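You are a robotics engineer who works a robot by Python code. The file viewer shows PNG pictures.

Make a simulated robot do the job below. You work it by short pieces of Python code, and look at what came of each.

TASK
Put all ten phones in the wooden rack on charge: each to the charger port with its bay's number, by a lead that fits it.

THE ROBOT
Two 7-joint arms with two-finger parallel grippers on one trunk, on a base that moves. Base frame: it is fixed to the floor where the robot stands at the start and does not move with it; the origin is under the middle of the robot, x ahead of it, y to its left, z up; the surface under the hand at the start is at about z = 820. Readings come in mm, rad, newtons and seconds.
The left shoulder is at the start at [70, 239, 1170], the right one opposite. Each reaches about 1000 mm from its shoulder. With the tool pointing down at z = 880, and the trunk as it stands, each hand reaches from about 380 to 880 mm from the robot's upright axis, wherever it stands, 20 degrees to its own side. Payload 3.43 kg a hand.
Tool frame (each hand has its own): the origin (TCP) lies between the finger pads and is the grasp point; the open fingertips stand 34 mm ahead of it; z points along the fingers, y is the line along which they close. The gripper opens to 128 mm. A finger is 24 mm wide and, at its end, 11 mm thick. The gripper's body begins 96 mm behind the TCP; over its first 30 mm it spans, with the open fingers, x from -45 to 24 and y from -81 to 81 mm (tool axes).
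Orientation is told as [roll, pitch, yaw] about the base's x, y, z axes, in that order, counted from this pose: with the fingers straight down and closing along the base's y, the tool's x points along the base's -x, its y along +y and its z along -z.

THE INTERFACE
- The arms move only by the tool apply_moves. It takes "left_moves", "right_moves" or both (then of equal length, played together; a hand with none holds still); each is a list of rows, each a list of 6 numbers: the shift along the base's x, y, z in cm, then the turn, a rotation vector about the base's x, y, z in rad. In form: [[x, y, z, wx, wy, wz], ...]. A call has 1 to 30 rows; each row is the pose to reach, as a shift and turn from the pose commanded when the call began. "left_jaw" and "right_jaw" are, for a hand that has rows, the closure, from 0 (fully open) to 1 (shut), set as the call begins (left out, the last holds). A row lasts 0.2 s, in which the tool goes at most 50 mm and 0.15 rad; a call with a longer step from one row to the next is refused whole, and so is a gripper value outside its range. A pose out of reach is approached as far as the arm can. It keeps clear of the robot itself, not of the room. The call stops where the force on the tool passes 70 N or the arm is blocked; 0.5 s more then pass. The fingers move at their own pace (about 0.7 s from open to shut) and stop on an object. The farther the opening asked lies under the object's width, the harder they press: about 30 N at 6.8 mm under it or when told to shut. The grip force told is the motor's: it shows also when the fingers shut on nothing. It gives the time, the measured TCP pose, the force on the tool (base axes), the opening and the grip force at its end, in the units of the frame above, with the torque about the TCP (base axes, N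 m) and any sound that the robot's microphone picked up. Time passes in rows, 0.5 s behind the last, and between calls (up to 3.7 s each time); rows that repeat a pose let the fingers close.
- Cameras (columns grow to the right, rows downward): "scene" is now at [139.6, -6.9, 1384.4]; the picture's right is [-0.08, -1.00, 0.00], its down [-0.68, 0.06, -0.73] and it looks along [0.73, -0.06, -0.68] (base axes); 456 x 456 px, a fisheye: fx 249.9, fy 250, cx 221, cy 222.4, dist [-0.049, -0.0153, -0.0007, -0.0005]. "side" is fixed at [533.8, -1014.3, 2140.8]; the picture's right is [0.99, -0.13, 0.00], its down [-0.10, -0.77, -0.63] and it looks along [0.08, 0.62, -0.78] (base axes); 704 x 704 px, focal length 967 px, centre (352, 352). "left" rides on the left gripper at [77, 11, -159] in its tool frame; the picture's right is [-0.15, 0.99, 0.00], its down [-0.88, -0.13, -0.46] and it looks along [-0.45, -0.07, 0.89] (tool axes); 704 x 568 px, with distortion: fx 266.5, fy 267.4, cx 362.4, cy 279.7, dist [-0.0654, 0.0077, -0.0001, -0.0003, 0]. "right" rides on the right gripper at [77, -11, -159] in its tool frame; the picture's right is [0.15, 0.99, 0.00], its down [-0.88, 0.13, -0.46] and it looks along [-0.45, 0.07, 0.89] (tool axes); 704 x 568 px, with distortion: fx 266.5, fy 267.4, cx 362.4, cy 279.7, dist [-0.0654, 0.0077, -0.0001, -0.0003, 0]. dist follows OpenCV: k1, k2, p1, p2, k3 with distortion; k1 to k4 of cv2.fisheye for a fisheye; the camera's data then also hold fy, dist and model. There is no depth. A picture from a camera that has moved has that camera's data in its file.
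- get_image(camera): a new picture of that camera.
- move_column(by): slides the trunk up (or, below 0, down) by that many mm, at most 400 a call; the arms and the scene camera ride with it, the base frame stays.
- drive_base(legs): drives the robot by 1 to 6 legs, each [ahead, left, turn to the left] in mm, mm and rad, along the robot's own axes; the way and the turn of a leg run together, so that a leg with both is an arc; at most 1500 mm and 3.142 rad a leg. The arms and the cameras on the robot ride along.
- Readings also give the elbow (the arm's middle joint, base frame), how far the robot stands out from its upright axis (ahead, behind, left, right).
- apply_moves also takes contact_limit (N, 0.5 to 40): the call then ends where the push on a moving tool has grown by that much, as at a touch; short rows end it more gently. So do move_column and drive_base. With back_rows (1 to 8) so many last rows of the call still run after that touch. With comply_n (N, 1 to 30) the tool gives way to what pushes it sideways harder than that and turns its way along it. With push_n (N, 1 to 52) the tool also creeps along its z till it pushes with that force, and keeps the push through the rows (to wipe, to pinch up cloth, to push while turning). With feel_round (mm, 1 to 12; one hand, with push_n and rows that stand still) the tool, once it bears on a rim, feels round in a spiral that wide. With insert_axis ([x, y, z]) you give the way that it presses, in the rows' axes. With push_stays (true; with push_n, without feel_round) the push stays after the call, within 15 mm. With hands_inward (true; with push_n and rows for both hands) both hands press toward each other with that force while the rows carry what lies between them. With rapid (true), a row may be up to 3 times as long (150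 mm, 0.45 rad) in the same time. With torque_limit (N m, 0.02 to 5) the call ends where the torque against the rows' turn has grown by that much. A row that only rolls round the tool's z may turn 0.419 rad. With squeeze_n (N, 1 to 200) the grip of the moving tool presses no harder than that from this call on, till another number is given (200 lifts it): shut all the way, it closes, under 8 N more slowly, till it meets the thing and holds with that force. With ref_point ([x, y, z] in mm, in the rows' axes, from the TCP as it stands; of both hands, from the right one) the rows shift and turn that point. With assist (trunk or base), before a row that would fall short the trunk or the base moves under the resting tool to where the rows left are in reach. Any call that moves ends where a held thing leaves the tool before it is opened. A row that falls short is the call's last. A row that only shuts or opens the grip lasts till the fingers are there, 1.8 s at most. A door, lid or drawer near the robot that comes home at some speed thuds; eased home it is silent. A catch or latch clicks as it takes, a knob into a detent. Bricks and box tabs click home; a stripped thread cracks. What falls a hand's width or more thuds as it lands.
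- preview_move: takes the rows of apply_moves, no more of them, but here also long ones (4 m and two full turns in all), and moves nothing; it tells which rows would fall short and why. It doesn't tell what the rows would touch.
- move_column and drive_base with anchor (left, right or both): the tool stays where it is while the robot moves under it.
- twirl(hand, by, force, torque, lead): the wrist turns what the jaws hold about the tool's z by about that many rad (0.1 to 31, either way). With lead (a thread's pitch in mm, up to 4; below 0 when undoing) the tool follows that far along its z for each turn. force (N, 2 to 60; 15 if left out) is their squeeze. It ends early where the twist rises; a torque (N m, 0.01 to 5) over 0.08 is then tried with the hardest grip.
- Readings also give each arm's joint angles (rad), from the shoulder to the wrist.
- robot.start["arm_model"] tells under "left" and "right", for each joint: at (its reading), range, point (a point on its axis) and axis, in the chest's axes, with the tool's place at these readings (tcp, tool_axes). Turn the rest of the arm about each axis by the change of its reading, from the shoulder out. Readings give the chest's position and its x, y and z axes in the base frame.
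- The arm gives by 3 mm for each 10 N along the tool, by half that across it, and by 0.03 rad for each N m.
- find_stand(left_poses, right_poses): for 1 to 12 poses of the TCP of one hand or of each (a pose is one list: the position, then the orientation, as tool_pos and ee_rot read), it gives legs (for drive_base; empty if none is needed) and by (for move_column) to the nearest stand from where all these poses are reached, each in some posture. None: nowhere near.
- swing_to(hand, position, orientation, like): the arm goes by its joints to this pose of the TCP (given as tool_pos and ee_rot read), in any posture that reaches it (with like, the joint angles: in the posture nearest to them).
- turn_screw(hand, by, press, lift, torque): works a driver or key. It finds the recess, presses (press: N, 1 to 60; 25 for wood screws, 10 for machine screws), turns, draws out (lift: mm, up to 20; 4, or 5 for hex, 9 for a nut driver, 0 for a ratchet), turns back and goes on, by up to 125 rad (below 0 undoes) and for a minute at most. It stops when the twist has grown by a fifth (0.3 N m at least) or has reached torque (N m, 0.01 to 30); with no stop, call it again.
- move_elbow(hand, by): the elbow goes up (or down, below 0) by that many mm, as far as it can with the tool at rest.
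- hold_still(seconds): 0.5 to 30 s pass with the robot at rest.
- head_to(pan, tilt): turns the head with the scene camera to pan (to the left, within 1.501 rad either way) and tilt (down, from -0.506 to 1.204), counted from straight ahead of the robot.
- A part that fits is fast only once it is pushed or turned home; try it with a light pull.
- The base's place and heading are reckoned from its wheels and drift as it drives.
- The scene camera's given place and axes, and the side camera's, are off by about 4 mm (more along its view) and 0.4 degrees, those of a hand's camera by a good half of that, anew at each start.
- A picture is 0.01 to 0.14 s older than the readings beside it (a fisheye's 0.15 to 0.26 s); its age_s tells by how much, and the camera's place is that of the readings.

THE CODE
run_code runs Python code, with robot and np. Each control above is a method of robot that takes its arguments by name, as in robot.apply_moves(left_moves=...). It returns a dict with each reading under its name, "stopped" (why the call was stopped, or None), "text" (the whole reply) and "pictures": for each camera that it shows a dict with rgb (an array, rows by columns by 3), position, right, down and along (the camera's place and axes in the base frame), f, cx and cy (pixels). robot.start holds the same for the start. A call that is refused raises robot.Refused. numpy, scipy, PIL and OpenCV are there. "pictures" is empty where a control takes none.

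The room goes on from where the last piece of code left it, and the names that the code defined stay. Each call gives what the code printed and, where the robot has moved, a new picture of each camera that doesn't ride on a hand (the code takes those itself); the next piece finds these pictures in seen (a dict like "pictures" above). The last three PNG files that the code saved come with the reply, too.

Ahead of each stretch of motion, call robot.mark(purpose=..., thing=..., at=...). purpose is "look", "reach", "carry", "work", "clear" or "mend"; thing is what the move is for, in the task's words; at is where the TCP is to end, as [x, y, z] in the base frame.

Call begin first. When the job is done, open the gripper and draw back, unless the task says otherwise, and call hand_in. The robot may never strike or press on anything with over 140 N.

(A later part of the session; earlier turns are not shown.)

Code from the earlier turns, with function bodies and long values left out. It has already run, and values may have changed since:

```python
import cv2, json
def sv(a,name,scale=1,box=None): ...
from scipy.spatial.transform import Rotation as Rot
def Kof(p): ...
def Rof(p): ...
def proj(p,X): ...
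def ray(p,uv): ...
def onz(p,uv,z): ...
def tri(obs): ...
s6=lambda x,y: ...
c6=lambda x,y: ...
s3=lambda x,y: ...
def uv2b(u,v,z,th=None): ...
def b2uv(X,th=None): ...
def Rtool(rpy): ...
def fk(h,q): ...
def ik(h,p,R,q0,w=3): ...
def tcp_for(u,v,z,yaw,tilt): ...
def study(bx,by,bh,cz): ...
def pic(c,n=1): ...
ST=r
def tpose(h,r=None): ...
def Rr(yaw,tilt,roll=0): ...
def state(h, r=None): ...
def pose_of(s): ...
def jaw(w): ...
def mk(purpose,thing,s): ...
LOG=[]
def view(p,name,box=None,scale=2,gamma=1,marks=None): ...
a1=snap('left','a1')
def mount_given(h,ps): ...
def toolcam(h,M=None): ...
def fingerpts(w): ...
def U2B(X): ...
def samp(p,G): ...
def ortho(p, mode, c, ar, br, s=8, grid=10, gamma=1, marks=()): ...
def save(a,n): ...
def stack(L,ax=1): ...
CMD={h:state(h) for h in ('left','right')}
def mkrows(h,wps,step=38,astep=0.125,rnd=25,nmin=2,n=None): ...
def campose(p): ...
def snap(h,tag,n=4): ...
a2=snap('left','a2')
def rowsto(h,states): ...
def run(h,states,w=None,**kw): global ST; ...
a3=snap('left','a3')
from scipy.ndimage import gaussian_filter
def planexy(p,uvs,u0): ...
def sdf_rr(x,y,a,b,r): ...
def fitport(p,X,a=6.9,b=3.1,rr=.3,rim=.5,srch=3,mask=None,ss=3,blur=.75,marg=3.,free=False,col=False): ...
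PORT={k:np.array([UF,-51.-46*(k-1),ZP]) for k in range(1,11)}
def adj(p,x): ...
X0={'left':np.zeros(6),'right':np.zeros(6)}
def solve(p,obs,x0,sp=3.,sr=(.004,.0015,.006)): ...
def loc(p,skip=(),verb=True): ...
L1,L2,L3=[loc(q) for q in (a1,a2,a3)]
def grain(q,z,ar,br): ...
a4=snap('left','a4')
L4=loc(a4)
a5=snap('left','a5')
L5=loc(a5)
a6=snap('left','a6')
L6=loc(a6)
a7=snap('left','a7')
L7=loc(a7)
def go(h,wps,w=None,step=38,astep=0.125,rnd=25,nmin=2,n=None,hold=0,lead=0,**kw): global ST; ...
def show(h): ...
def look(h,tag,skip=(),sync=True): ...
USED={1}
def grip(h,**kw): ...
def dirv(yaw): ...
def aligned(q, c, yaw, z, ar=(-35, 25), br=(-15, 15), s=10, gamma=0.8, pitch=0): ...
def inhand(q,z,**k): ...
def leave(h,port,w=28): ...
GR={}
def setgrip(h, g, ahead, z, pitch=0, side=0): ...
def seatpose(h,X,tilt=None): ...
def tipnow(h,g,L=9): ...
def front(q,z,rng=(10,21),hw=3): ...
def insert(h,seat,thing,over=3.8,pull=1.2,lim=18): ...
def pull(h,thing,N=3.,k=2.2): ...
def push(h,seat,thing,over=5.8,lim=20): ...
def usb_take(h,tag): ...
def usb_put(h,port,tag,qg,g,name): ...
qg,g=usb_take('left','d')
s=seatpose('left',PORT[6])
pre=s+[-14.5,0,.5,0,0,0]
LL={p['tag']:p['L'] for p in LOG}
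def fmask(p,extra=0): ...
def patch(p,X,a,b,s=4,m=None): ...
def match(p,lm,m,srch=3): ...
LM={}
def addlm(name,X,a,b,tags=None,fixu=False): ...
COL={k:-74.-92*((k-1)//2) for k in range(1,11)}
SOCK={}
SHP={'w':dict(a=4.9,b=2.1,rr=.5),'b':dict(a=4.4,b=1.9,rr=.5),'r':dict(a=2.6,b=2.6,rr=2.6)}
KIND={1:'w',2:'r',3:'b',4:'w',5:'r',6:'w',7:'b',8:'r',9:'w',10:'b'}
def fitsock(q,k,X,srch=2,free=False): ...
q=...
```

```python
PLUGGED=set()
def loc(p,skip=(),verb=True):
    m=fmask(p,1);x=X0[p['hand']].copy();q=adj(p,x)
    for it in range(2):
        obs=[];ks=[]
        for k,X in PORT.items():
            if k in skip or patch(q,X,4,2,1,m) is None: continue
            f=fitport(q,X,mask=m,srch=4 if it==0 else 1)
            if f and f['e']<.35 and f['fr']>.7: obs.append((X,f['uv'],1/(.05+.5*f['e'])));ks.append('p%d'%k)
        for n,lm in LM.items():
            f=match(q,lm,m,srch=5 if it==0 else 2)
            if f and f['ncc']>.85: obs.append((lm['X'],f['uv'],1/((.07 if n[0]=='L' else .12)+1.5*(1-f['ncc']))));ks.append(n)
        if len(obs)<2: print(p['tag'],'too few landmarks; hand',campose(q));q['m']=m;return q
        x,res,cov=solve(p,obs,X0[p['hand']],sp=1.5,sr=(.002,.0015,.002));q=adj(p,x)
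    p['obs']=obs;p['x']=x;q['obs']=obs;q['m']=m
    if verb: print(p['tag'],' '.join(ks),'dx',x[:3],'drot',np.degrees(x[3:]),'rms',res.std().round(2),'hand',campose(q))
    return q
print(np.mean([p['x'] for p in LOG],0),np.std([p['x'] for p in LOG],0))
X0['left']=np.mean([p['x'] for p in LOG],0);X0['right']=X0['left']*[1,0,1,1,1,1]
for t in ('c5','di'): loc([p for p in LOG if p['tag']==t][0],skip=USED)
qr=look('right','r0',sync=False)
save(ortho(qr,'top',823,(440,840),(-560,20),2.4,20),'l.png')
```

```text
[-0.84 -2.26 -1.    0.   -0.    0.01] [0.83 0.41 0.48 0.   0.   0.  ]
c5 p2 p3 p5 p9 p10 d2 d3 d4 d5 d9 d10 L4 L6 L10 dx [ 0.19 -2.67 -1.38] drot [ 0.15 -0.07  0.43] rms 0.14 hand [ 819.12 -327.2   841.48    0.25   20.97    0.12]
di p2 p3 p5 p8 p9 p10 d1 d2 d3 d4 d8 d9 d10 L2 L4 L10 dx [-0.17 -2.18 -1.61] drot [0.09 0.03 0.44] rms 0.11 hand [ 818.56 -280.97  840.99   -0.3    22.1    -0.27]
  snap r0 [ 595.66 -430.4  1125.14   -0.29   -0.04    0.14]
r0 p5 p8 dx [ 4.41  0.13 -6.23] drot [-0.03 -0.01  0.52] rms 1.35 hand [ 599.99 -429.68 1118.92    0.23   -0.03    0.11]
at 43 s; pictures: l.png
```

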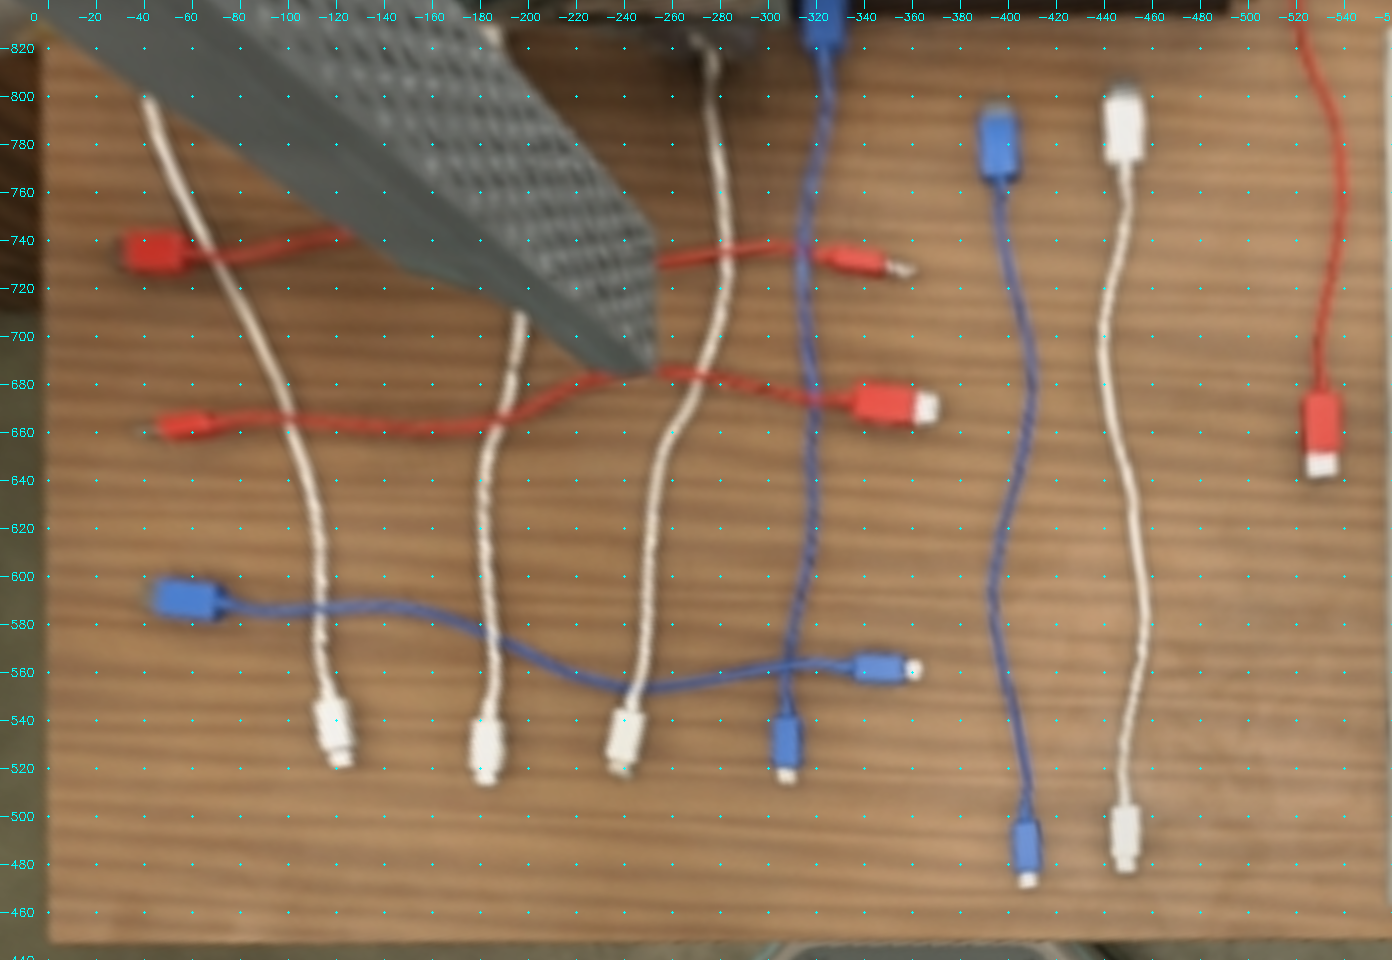

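```python
def bodypts(h,w=30):
    sy=11 if h=='left' else -11
    P_=[[x,y,z] for x in(-45,24) for y in(-81,0,81) for z in(-96,-126)]+[[x,y,z] for x in(-50,45) for y in(-85,0,85) for z in(-130,-160)]
    P_+=[[x,sy+y,z] for x in(60,100) for y in(-20,20) for z in(-150,-195)]
    P_+=[[x,s*(w/2+t),z] for x in(-12,12) for s in(-1,1) for z,t in((34,0),(34,11),(5,19),(-40,23),(-96,23))]
    return np.array(P_,float)
BOX=[((835,1030),(-488,-28),(818,876)),((841,1030),(-498,-18),(818,995)),((841,1030),(-507,-495),(818,1018)),((841,1030),(-21,-9),(818,1018)),((1000,1030),(-507,-9),(818,1110)),((1015,1100),(-1500,1200),(0,2500)),((446,1030),(-1200,3),(780,818.3)),((900,1030),(-900,-570),(818,1080))]
def clear(h,wps,w=30,**k):
    rows=mkrows(h,wps,**k);p0,Rs=pose_of(CMD[h]);B=bodypts(h,w);best=[]
    for r in rows:
        R=Rot.from_rotvec(r[3:]).as_matrix()@Rs;X=b2uv(p0+np.array(r[:3])*10+B@R.T)
        d=[np.linalg.norm(np.maximum(0,np.maximum(np.array(b)[:,0]-X,X-np.array(b)[:,1])),axis=1).min() for b in BOX]
        best.append(min(d[:6]+d[7:]))
    pv=robot.preview_move(**{h+'_moves':rows})
    print('rows',len(rows),'rack clearance',np.round(best).astype(int).tolist(),'|',pv['text'][:300])
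leave('left',6)
wp=[[770,-200,895,30,22],[733,-62,864,90,22]]
clear('left',wp)
mk('reach','USB plug of the red lead',[732,-50,824,90,22])
go('left',wp,w=30,rnd=50)
q=look('left','e1',sync=False)
view(q,'l2.png',(0,0,704,440),2)
save(stack([aligned(qq,(732,-47),90,826,ar=(-35,28),br=(-16,16)) for qq in (q,LL['b1'],LL['d1'],LL['a7'])]),'l.png')
```

```text
left t 45.6 cmd [ 808.28 -280.97  862.97   -0.31   22.13   -0.27] rd [ 810.41 -278.86  865.08   -0.69   22.     -0.37] F [0.44 0.08 0.1 ] w 27.6 g 0.1 stop: None
rows 15 rack clearance [19, 25, 32, 40, 45, 47, 42, 38, 34, 30, 28, 26, 26, 27, 23] | every row is in reach
left t 49.0 cmd [733. -62. 864.  90.  22.   0.] rd [734.59 -59.27 865.41  89.88  21.72   0.  ] F [-0.27 -0.55  0.  ] w 29.8 g 0.1 stop: None
  snap e1 [734.62 -62.81 864.85  89.92  21.82   0.06]
e1 p2 p3 d1 d2 d3 d4 L2 L4 dx [ 0.84 -1.01 -0.6 ] drot [0.09 0.04 0.33] rms 0.22 hand [734.54 -63.51 864.48  90.25  21.91   0.1 ]
at 49 s; pictures: scene, side, l2.png, l.png
```

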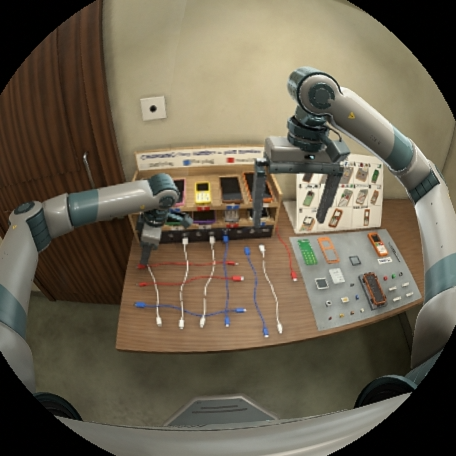

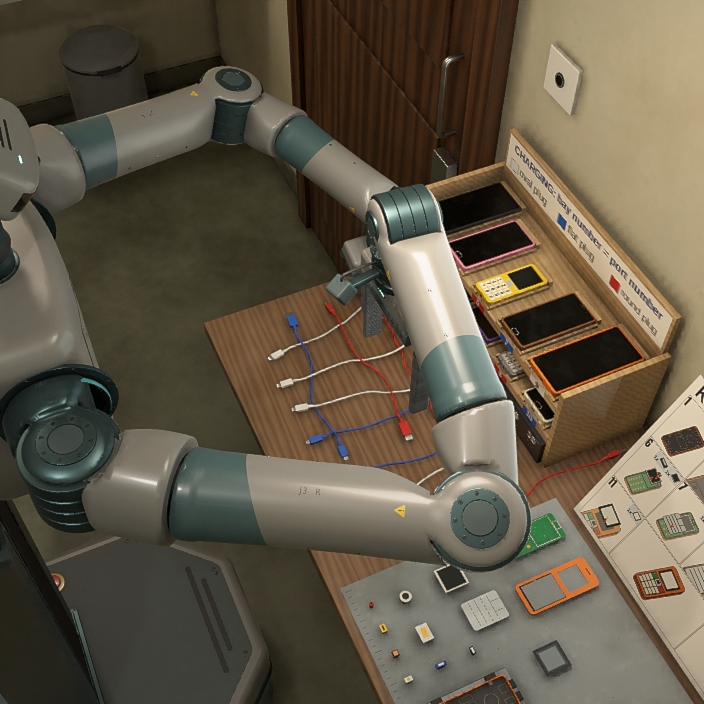

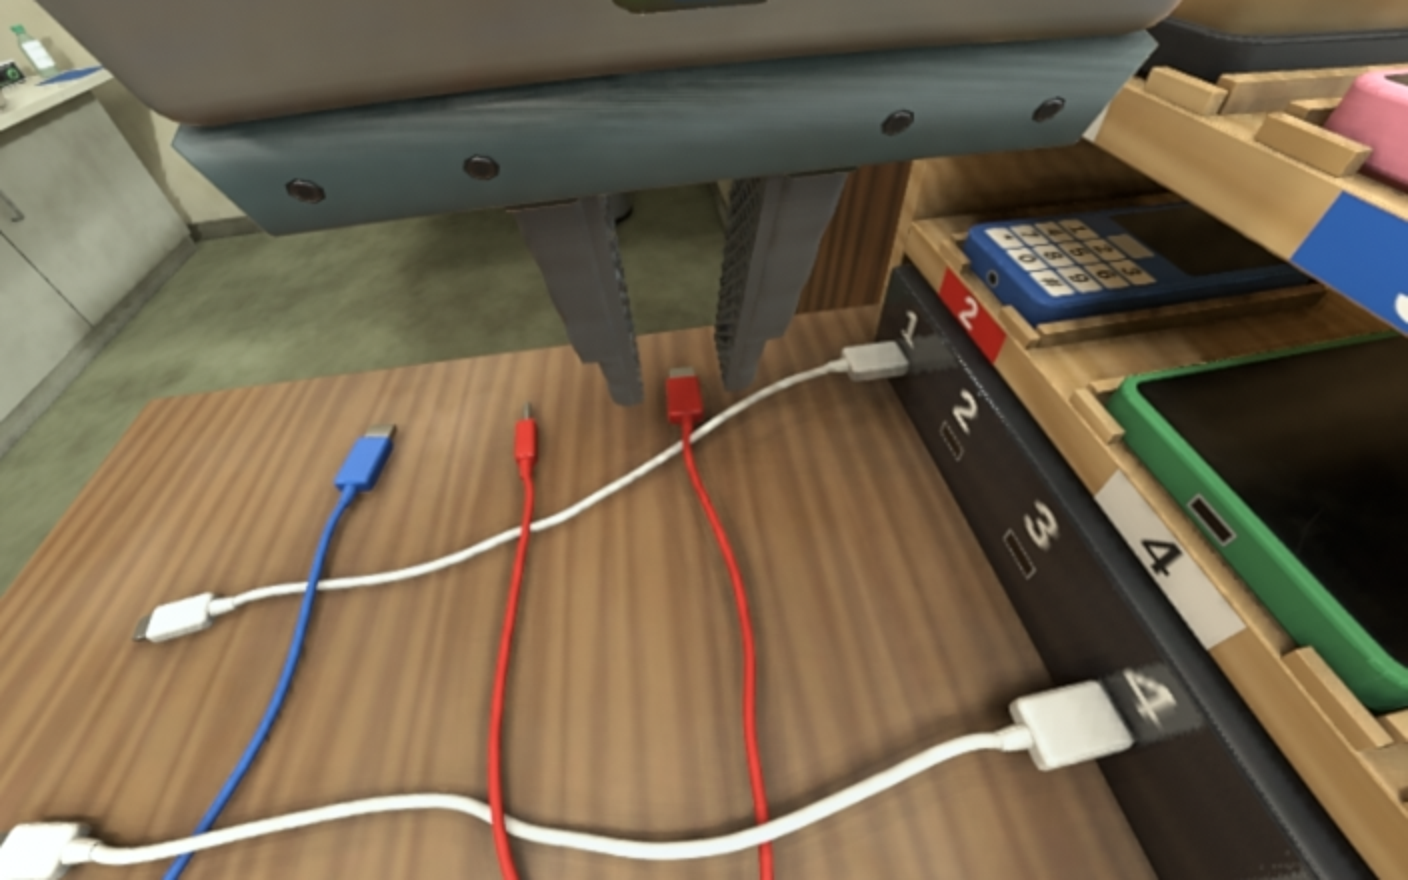

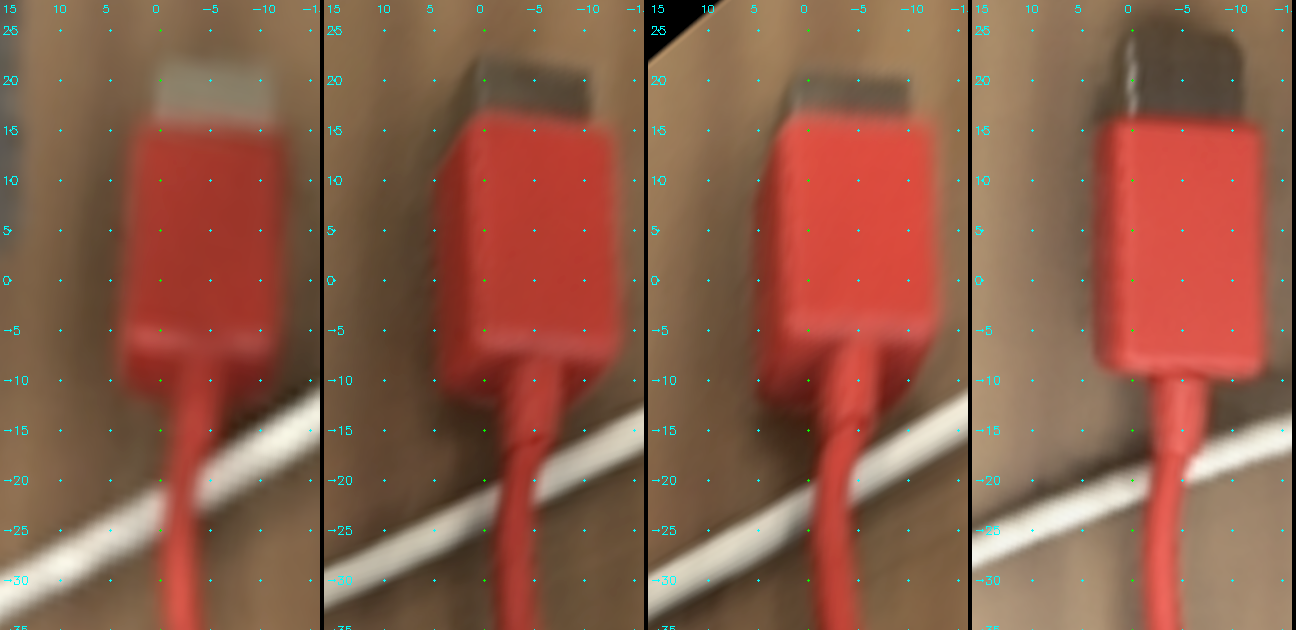

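```python
CMD['left']=campose(q)
go('left',[[736.6,-49,840,88.5,14],[736.6,-45.8,824.3,88.5,14]],w=24,step=14,rnd=10)
q=look('left','e2')
view(q,'l2.png',(250,150,480,330),5)
save(stack([inhand(q,826),aligned(q,(732,-47),90,826,ar=(-35,28),br=(-20,12))]),'l.png')
```

```text
left t 50.3 cmd [736.6 -45.8 824.3  88.5  14.    0. ] rd [738.02 -43.14 826.02  88.13  14.04  -0.11] F [0.6  0.97 2.3 ] w 23.8 g 1.1 stop: None
  snap e2 [737.88 -46.87 826.55  88.06  14.15  -0.07]
e2 p2 p3 d1 d2 d3 d4 L2 L4 dx [ 0.21  0.1  -1.77] drot [0.07 0.1  0.46] rms 0.16 hand [736.84 -46.44 824.9   88.52  14.22   0.03]
at 50 s; pictures: scene, side, l2.png, l.png
```

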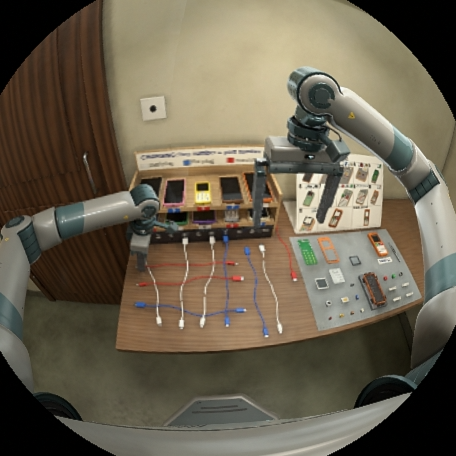

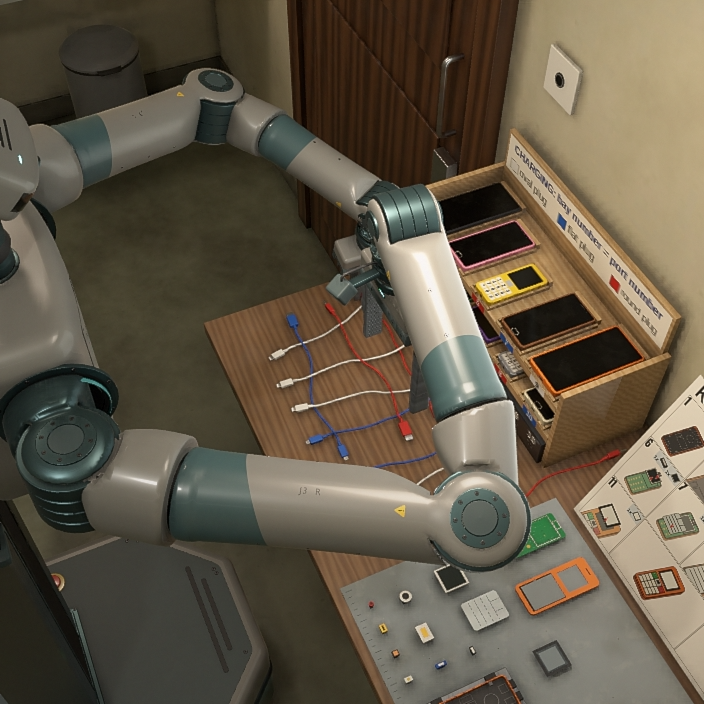

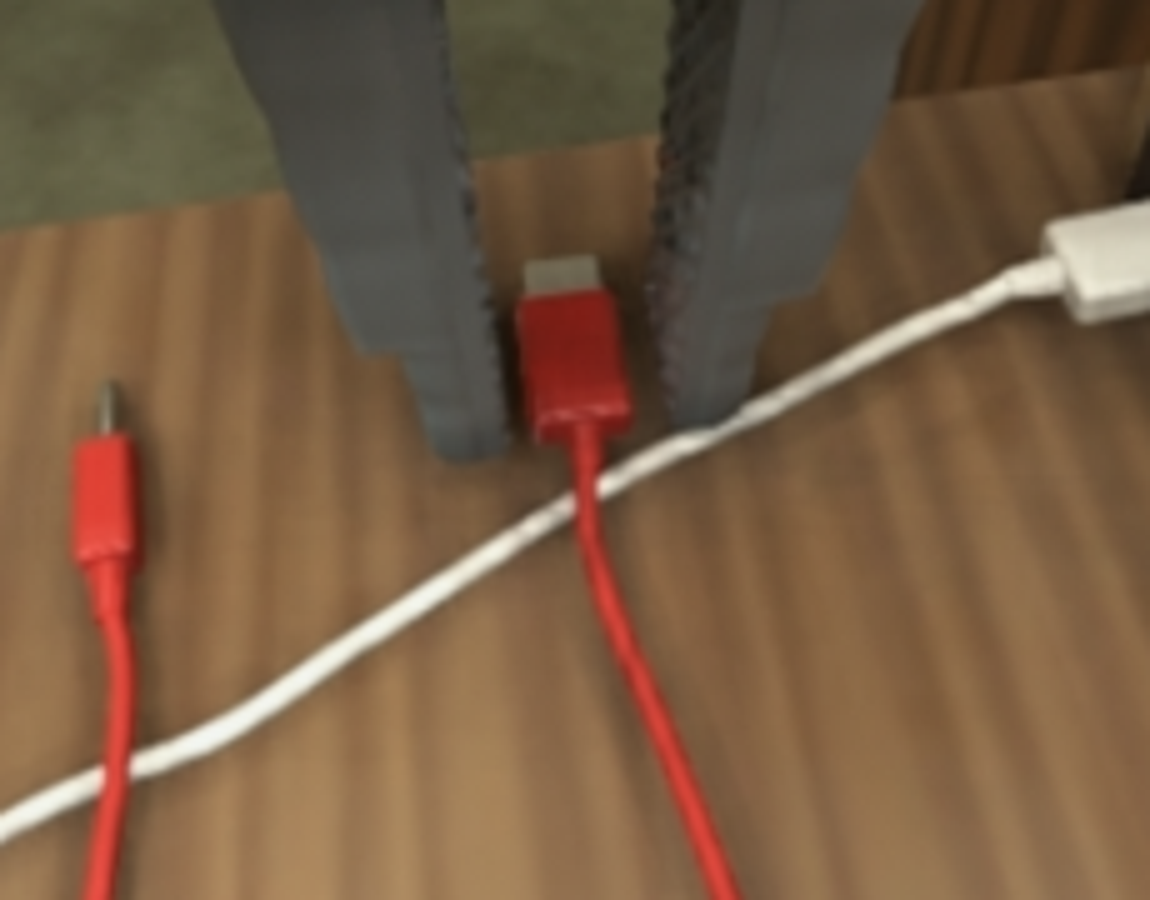

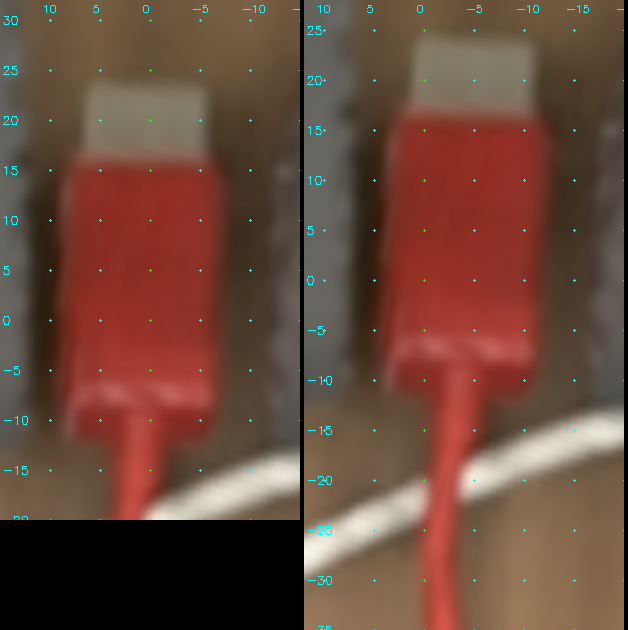

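```python
run('left',[CMD['left']+[0,0,.6,0,0,0]],w=0)
qg=look('left','eg');g=campose(qg)
save(stack([inhand(qg,826,s=14,gamma=.6),inhand(LL['c2'],826,s=14,gamma=.6),inhand(LL['dg'],826,s=14)]),'l.png')
print(front(qg,826))
```

```text
left t 50.9 cmd [736.84 -46.44 825.5   88.52  14.22   0.03] rd [738.5  -43.19 826.13  88.15  14.15  -0.28] F [ 2.14 -0.85  1.  ] w 14.9 g 30.1 stop: None
  snap eg [738.07 -45.13 826.1   88.05  14.25  -0.23]
eg p2 p3 d1 d2 d3 d4 L2 L4 dx [ 0.37 -1.56 -1.03] drot [-0.03  0.04  0.48] rms 0.14 hand [737.3  -46.64 825.    88.54  14.23  -0.19]
16.199999999999978
at 51 s; pictures: scene, side, l.png
```

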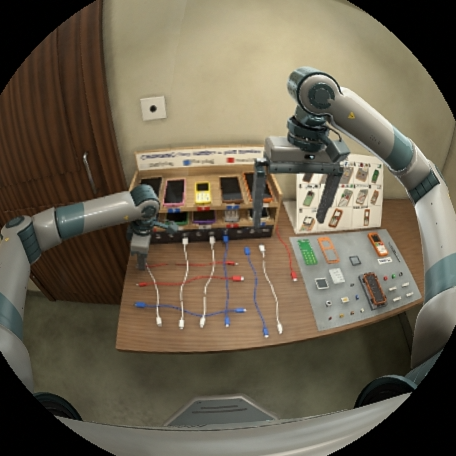

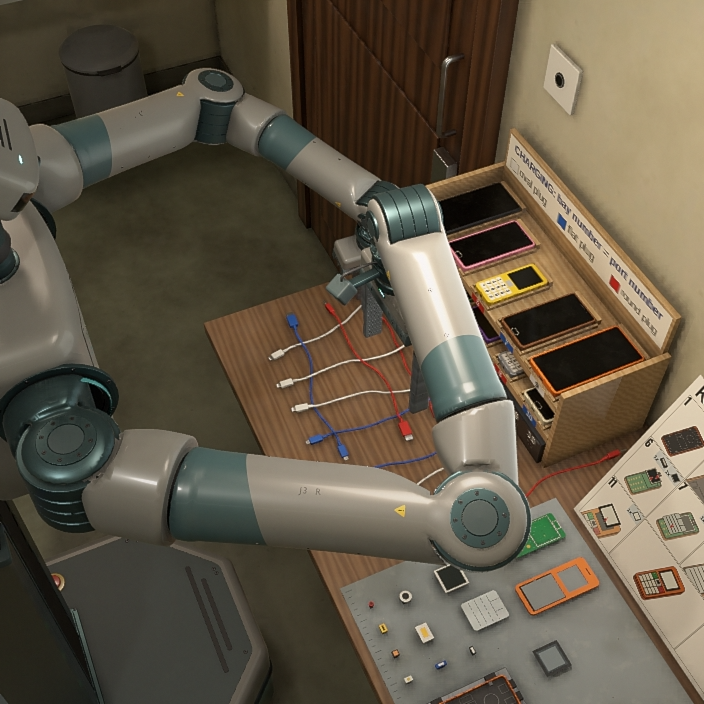

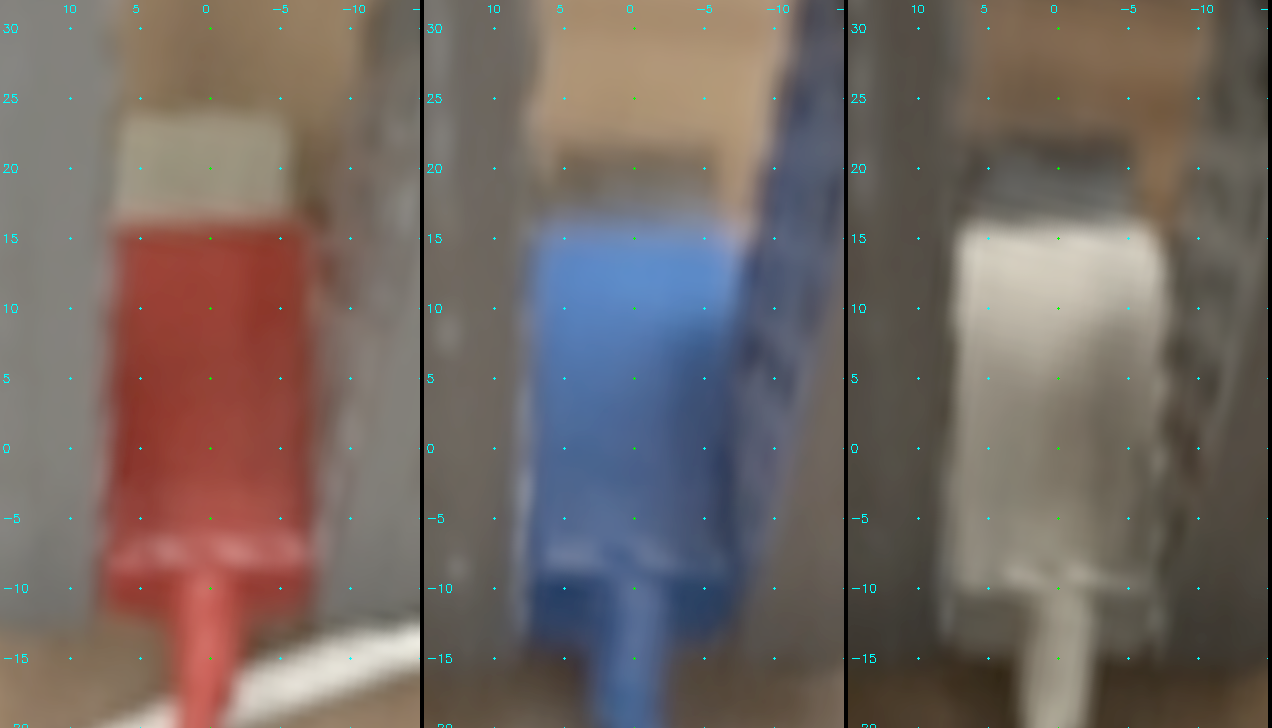

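```python
setgrip('left',g,16.2,822.2,pitch=-2)
T=GR['left']['tilt']
wp=[[735,-22,850,89,14.5],[728,25,925,86,T],[712,40,1000,76,T],[670,0,1065,52,T],[615,-125,1075,5,T]]
clear('left',wp,w=15,step=28,rnd=50)
mk('carry','red lead, drawn clear of the others, to port 2',wp[-1])
go('left',wp,step=28,rnd=50)
q=snap('left','e3');qr=snap('right','r1')
view(q,'l.png',(0,0,704,440),2);view(qr,'r.png',(200,0,704,400),2.5)
```

```text
rows 19 rack clearance [22, 24, 30, 42, 52, 71, 97, 114, 127, 139, 150, 162, 173, 185, 199, 208, 217, 225, 229] | every row is in reach
left t 55.2 cmd [ 615.   -125.   1075.      5.     16.23    0.  ] rd [ 614.86 -121.36 1075.92    4.81   15.99    0.28] F [-0.35  0.21 -1.2 ] w 14.9 g 30.0 stop: None
  snap e3 [ 614.89 -121.53 1075.83    4.62   15.99    0.23]
  snap r1 [ 596.11 -428.48 1123.84   -0.28   -0.05    0.16]
at 55 s; pictures: scene, side, l.png, r.png
```

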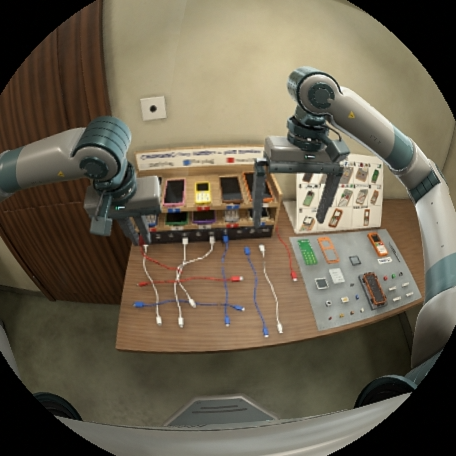

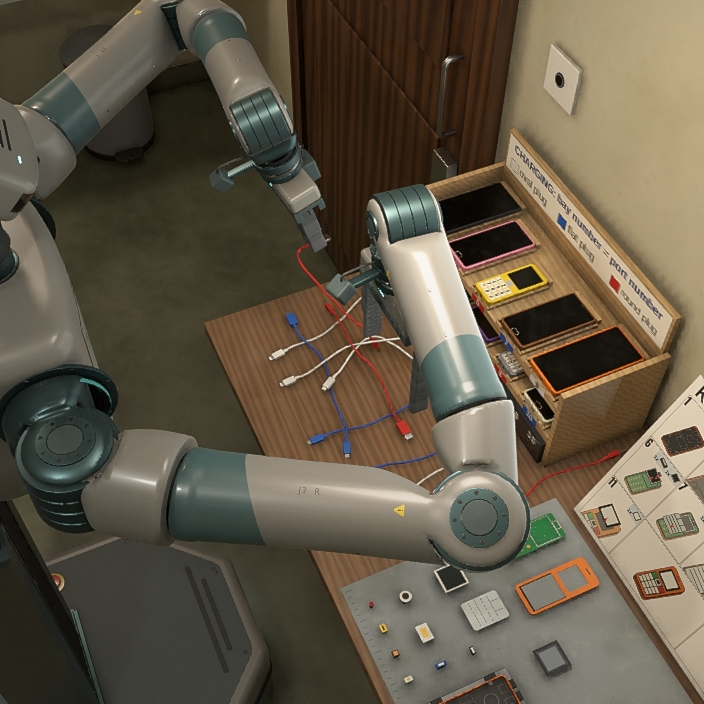

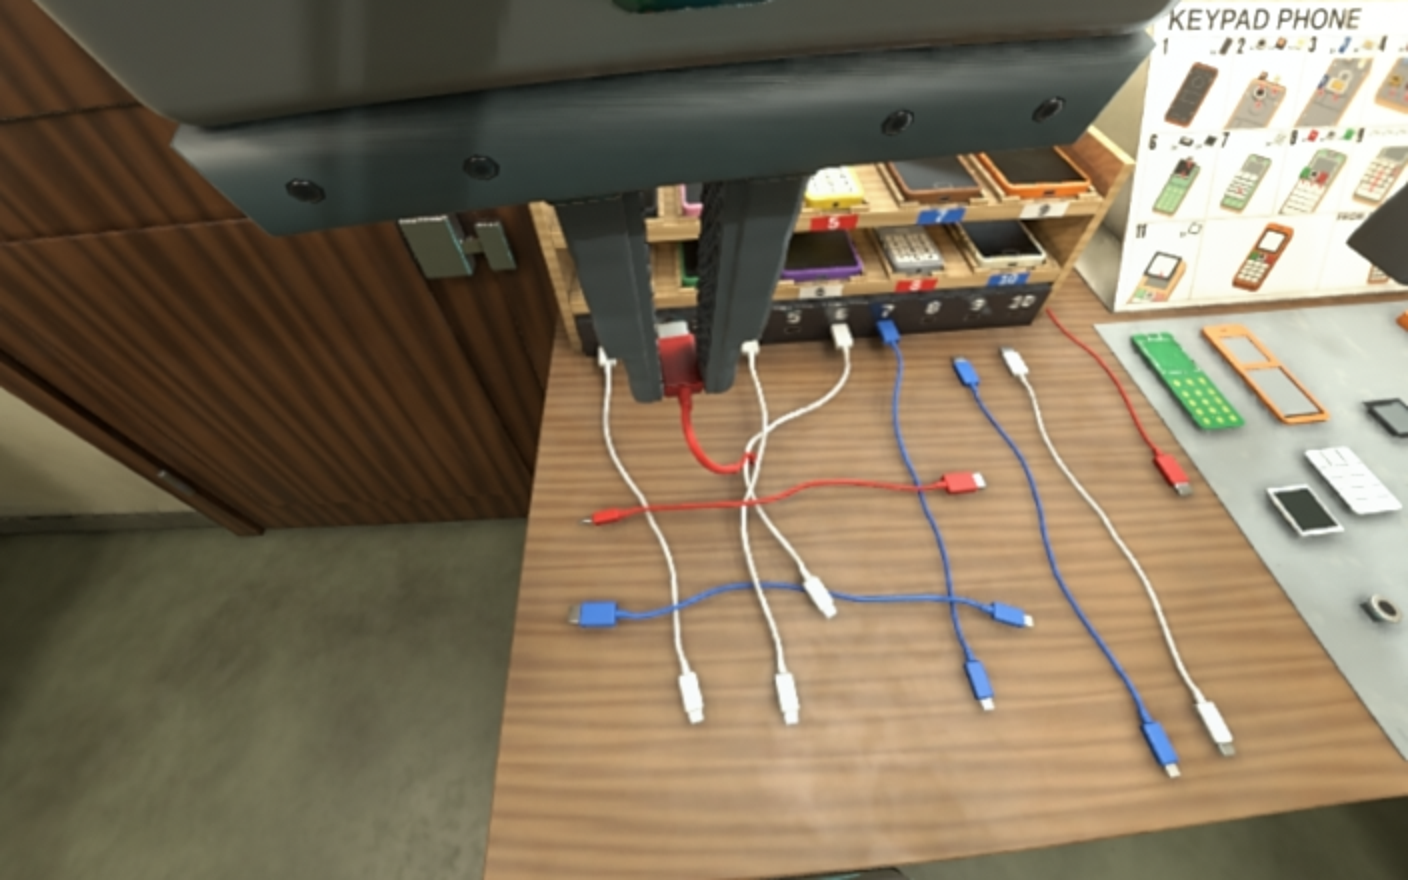

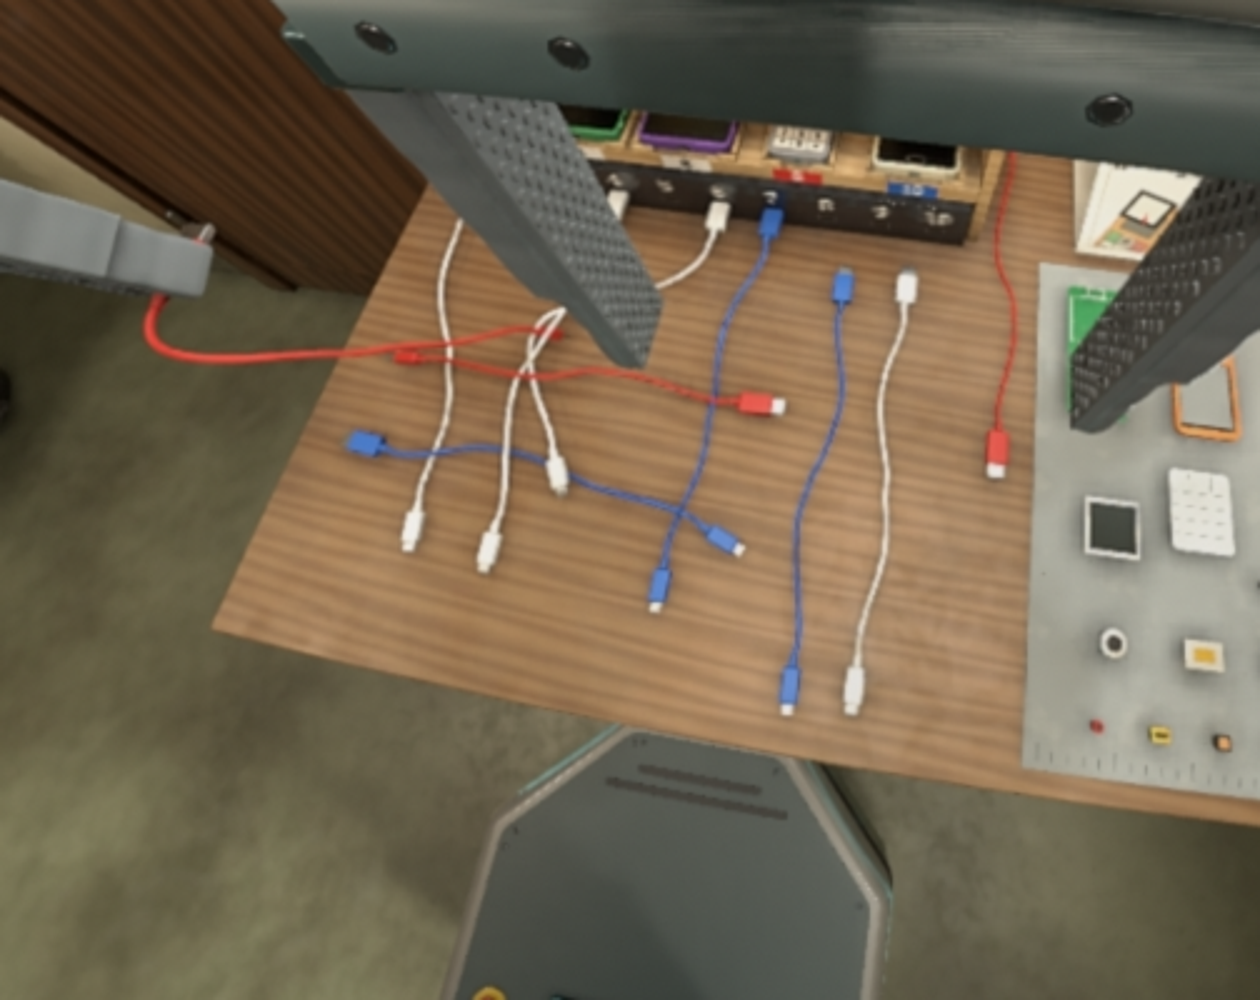

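```python
qs=pic('side',6);qc=pic('scene',6)
view(q,'l.png',(295,160,385,250),12);view(qr,'r.png',(450,230,520,300),14)
sv(qs['rgb'],'s.png',8,(290,290,430,400))
```

```text
at 55 s; pictures: l.png, r.png, s.png
```

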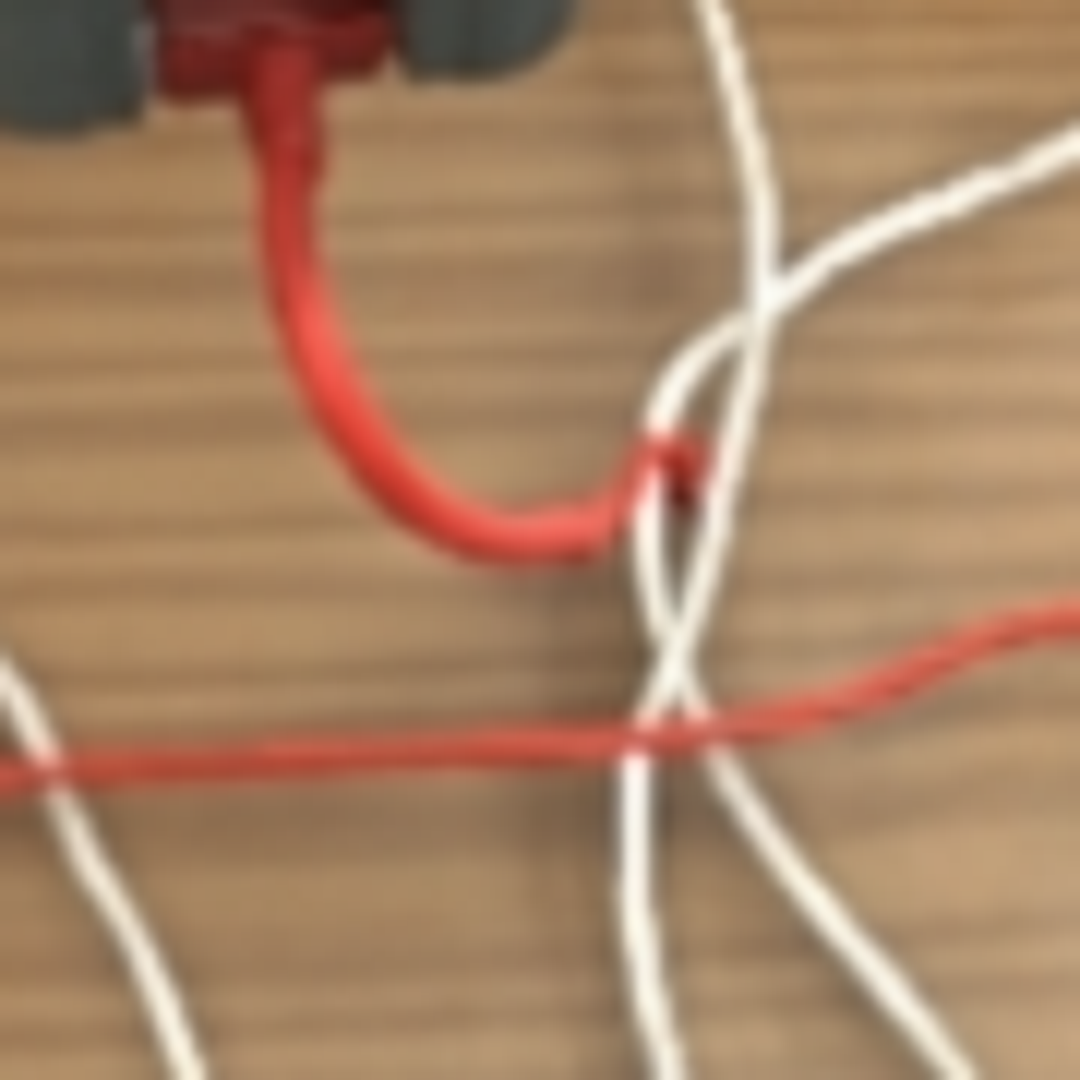

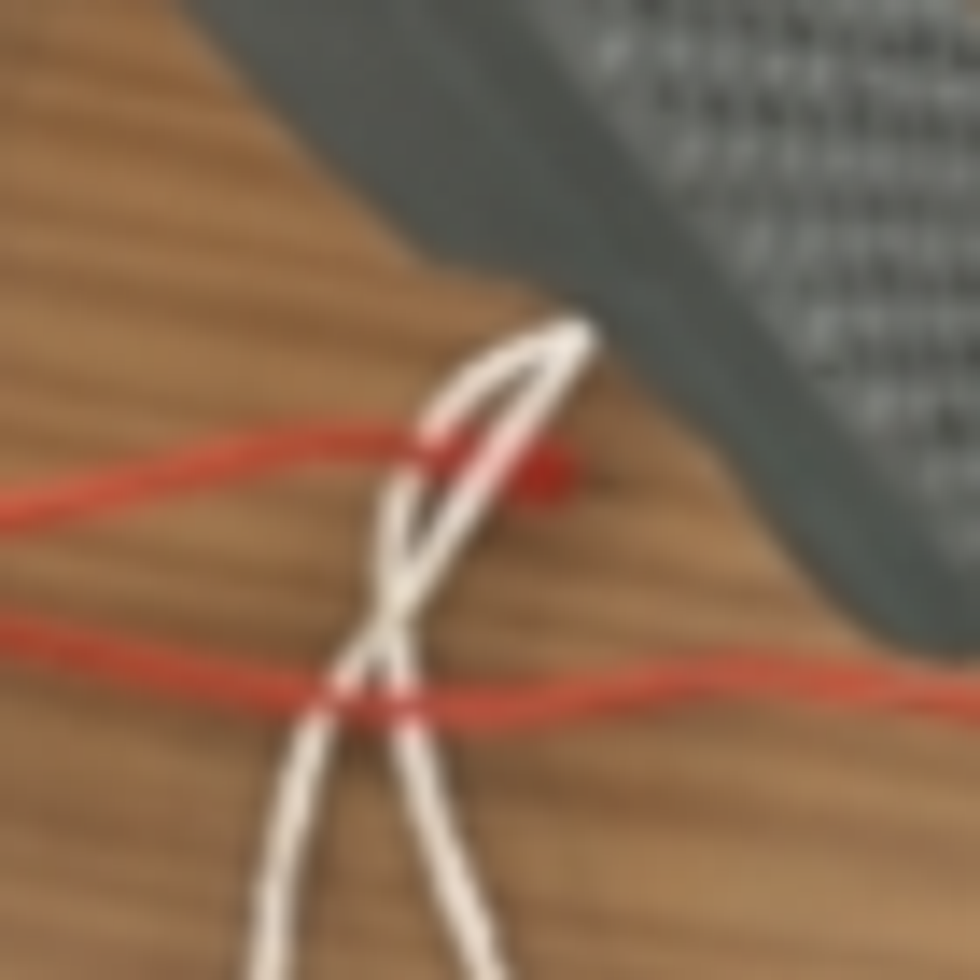

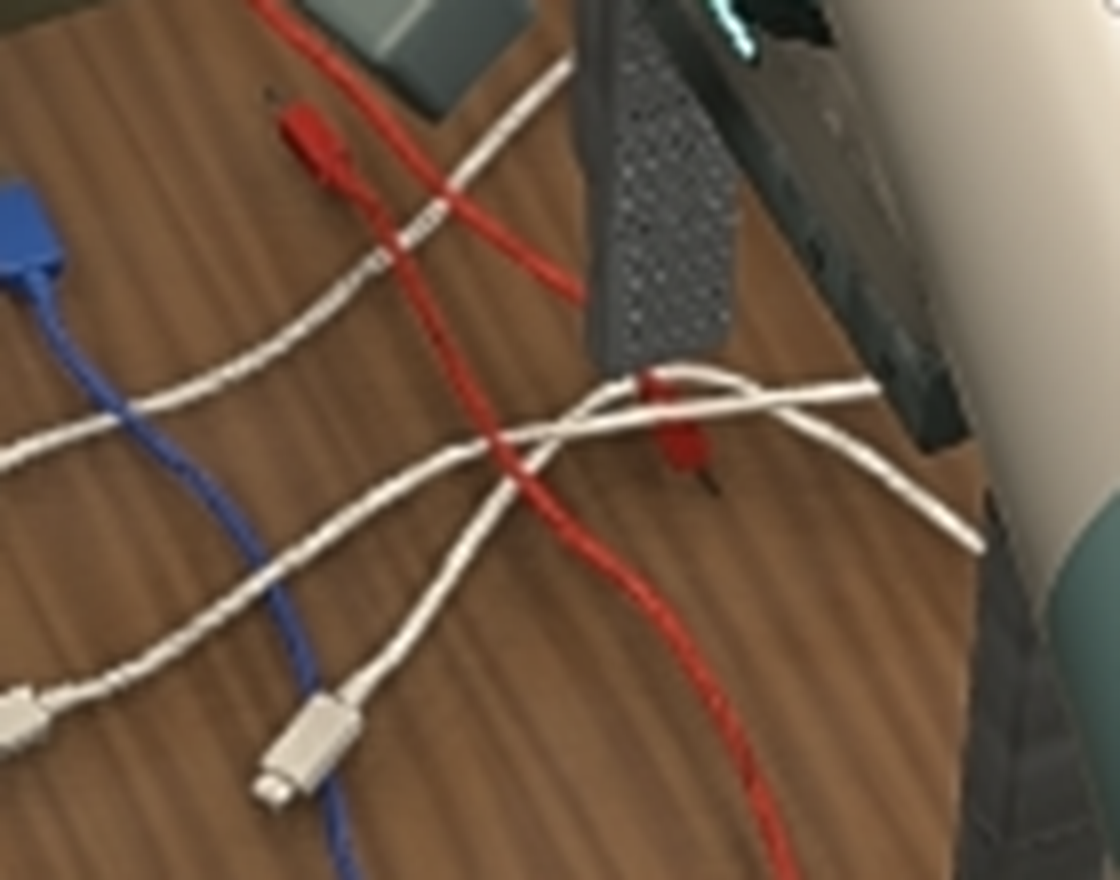

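```python
wp=[[690,-195,1080,0,T],[735,-212,1095,0,T],[738,-212,1140,0,T]]
clear('left',wp,w=15,step=22,rnd=25)
mk('mend','free the red lead from the two white leads',wp[-1])
go('left',wp,step=22,rnd=25)
q=snap('left','e4');qr=snap('right','r2');qs=pic('side',6)
view(q,'l.png',(150,30,520,330),3.5);view(qr,'r.png',(350,130,704,400),3.5);sv(qs['rgb'],'s.png',5,(250,240,450,470))
```

```text
rows 11 rack clearance [221, 208, 196, 184, 172, 160, 150, 146, 156, 168, 174] | every row is in reach
left t 58.1 cmd [ 738.   -212.   1140.      0.     16.23    0.  ] rd [ 736.73 -208.09 1140.05   -0.43   15.58    0.17] F [ 0.37  0.2  -0.8 ] w 14.9 g 29.6 stop: None
  snap e4 [ 736.29 -208.97 1140.9    -0.43   15.64    0.15]
  snap r2 [ 596.15 -429.9  1125.22   -0.19   -0.13    0.17]
at 60 s; pictures: scene, side, l.png, r.png, s.png
```

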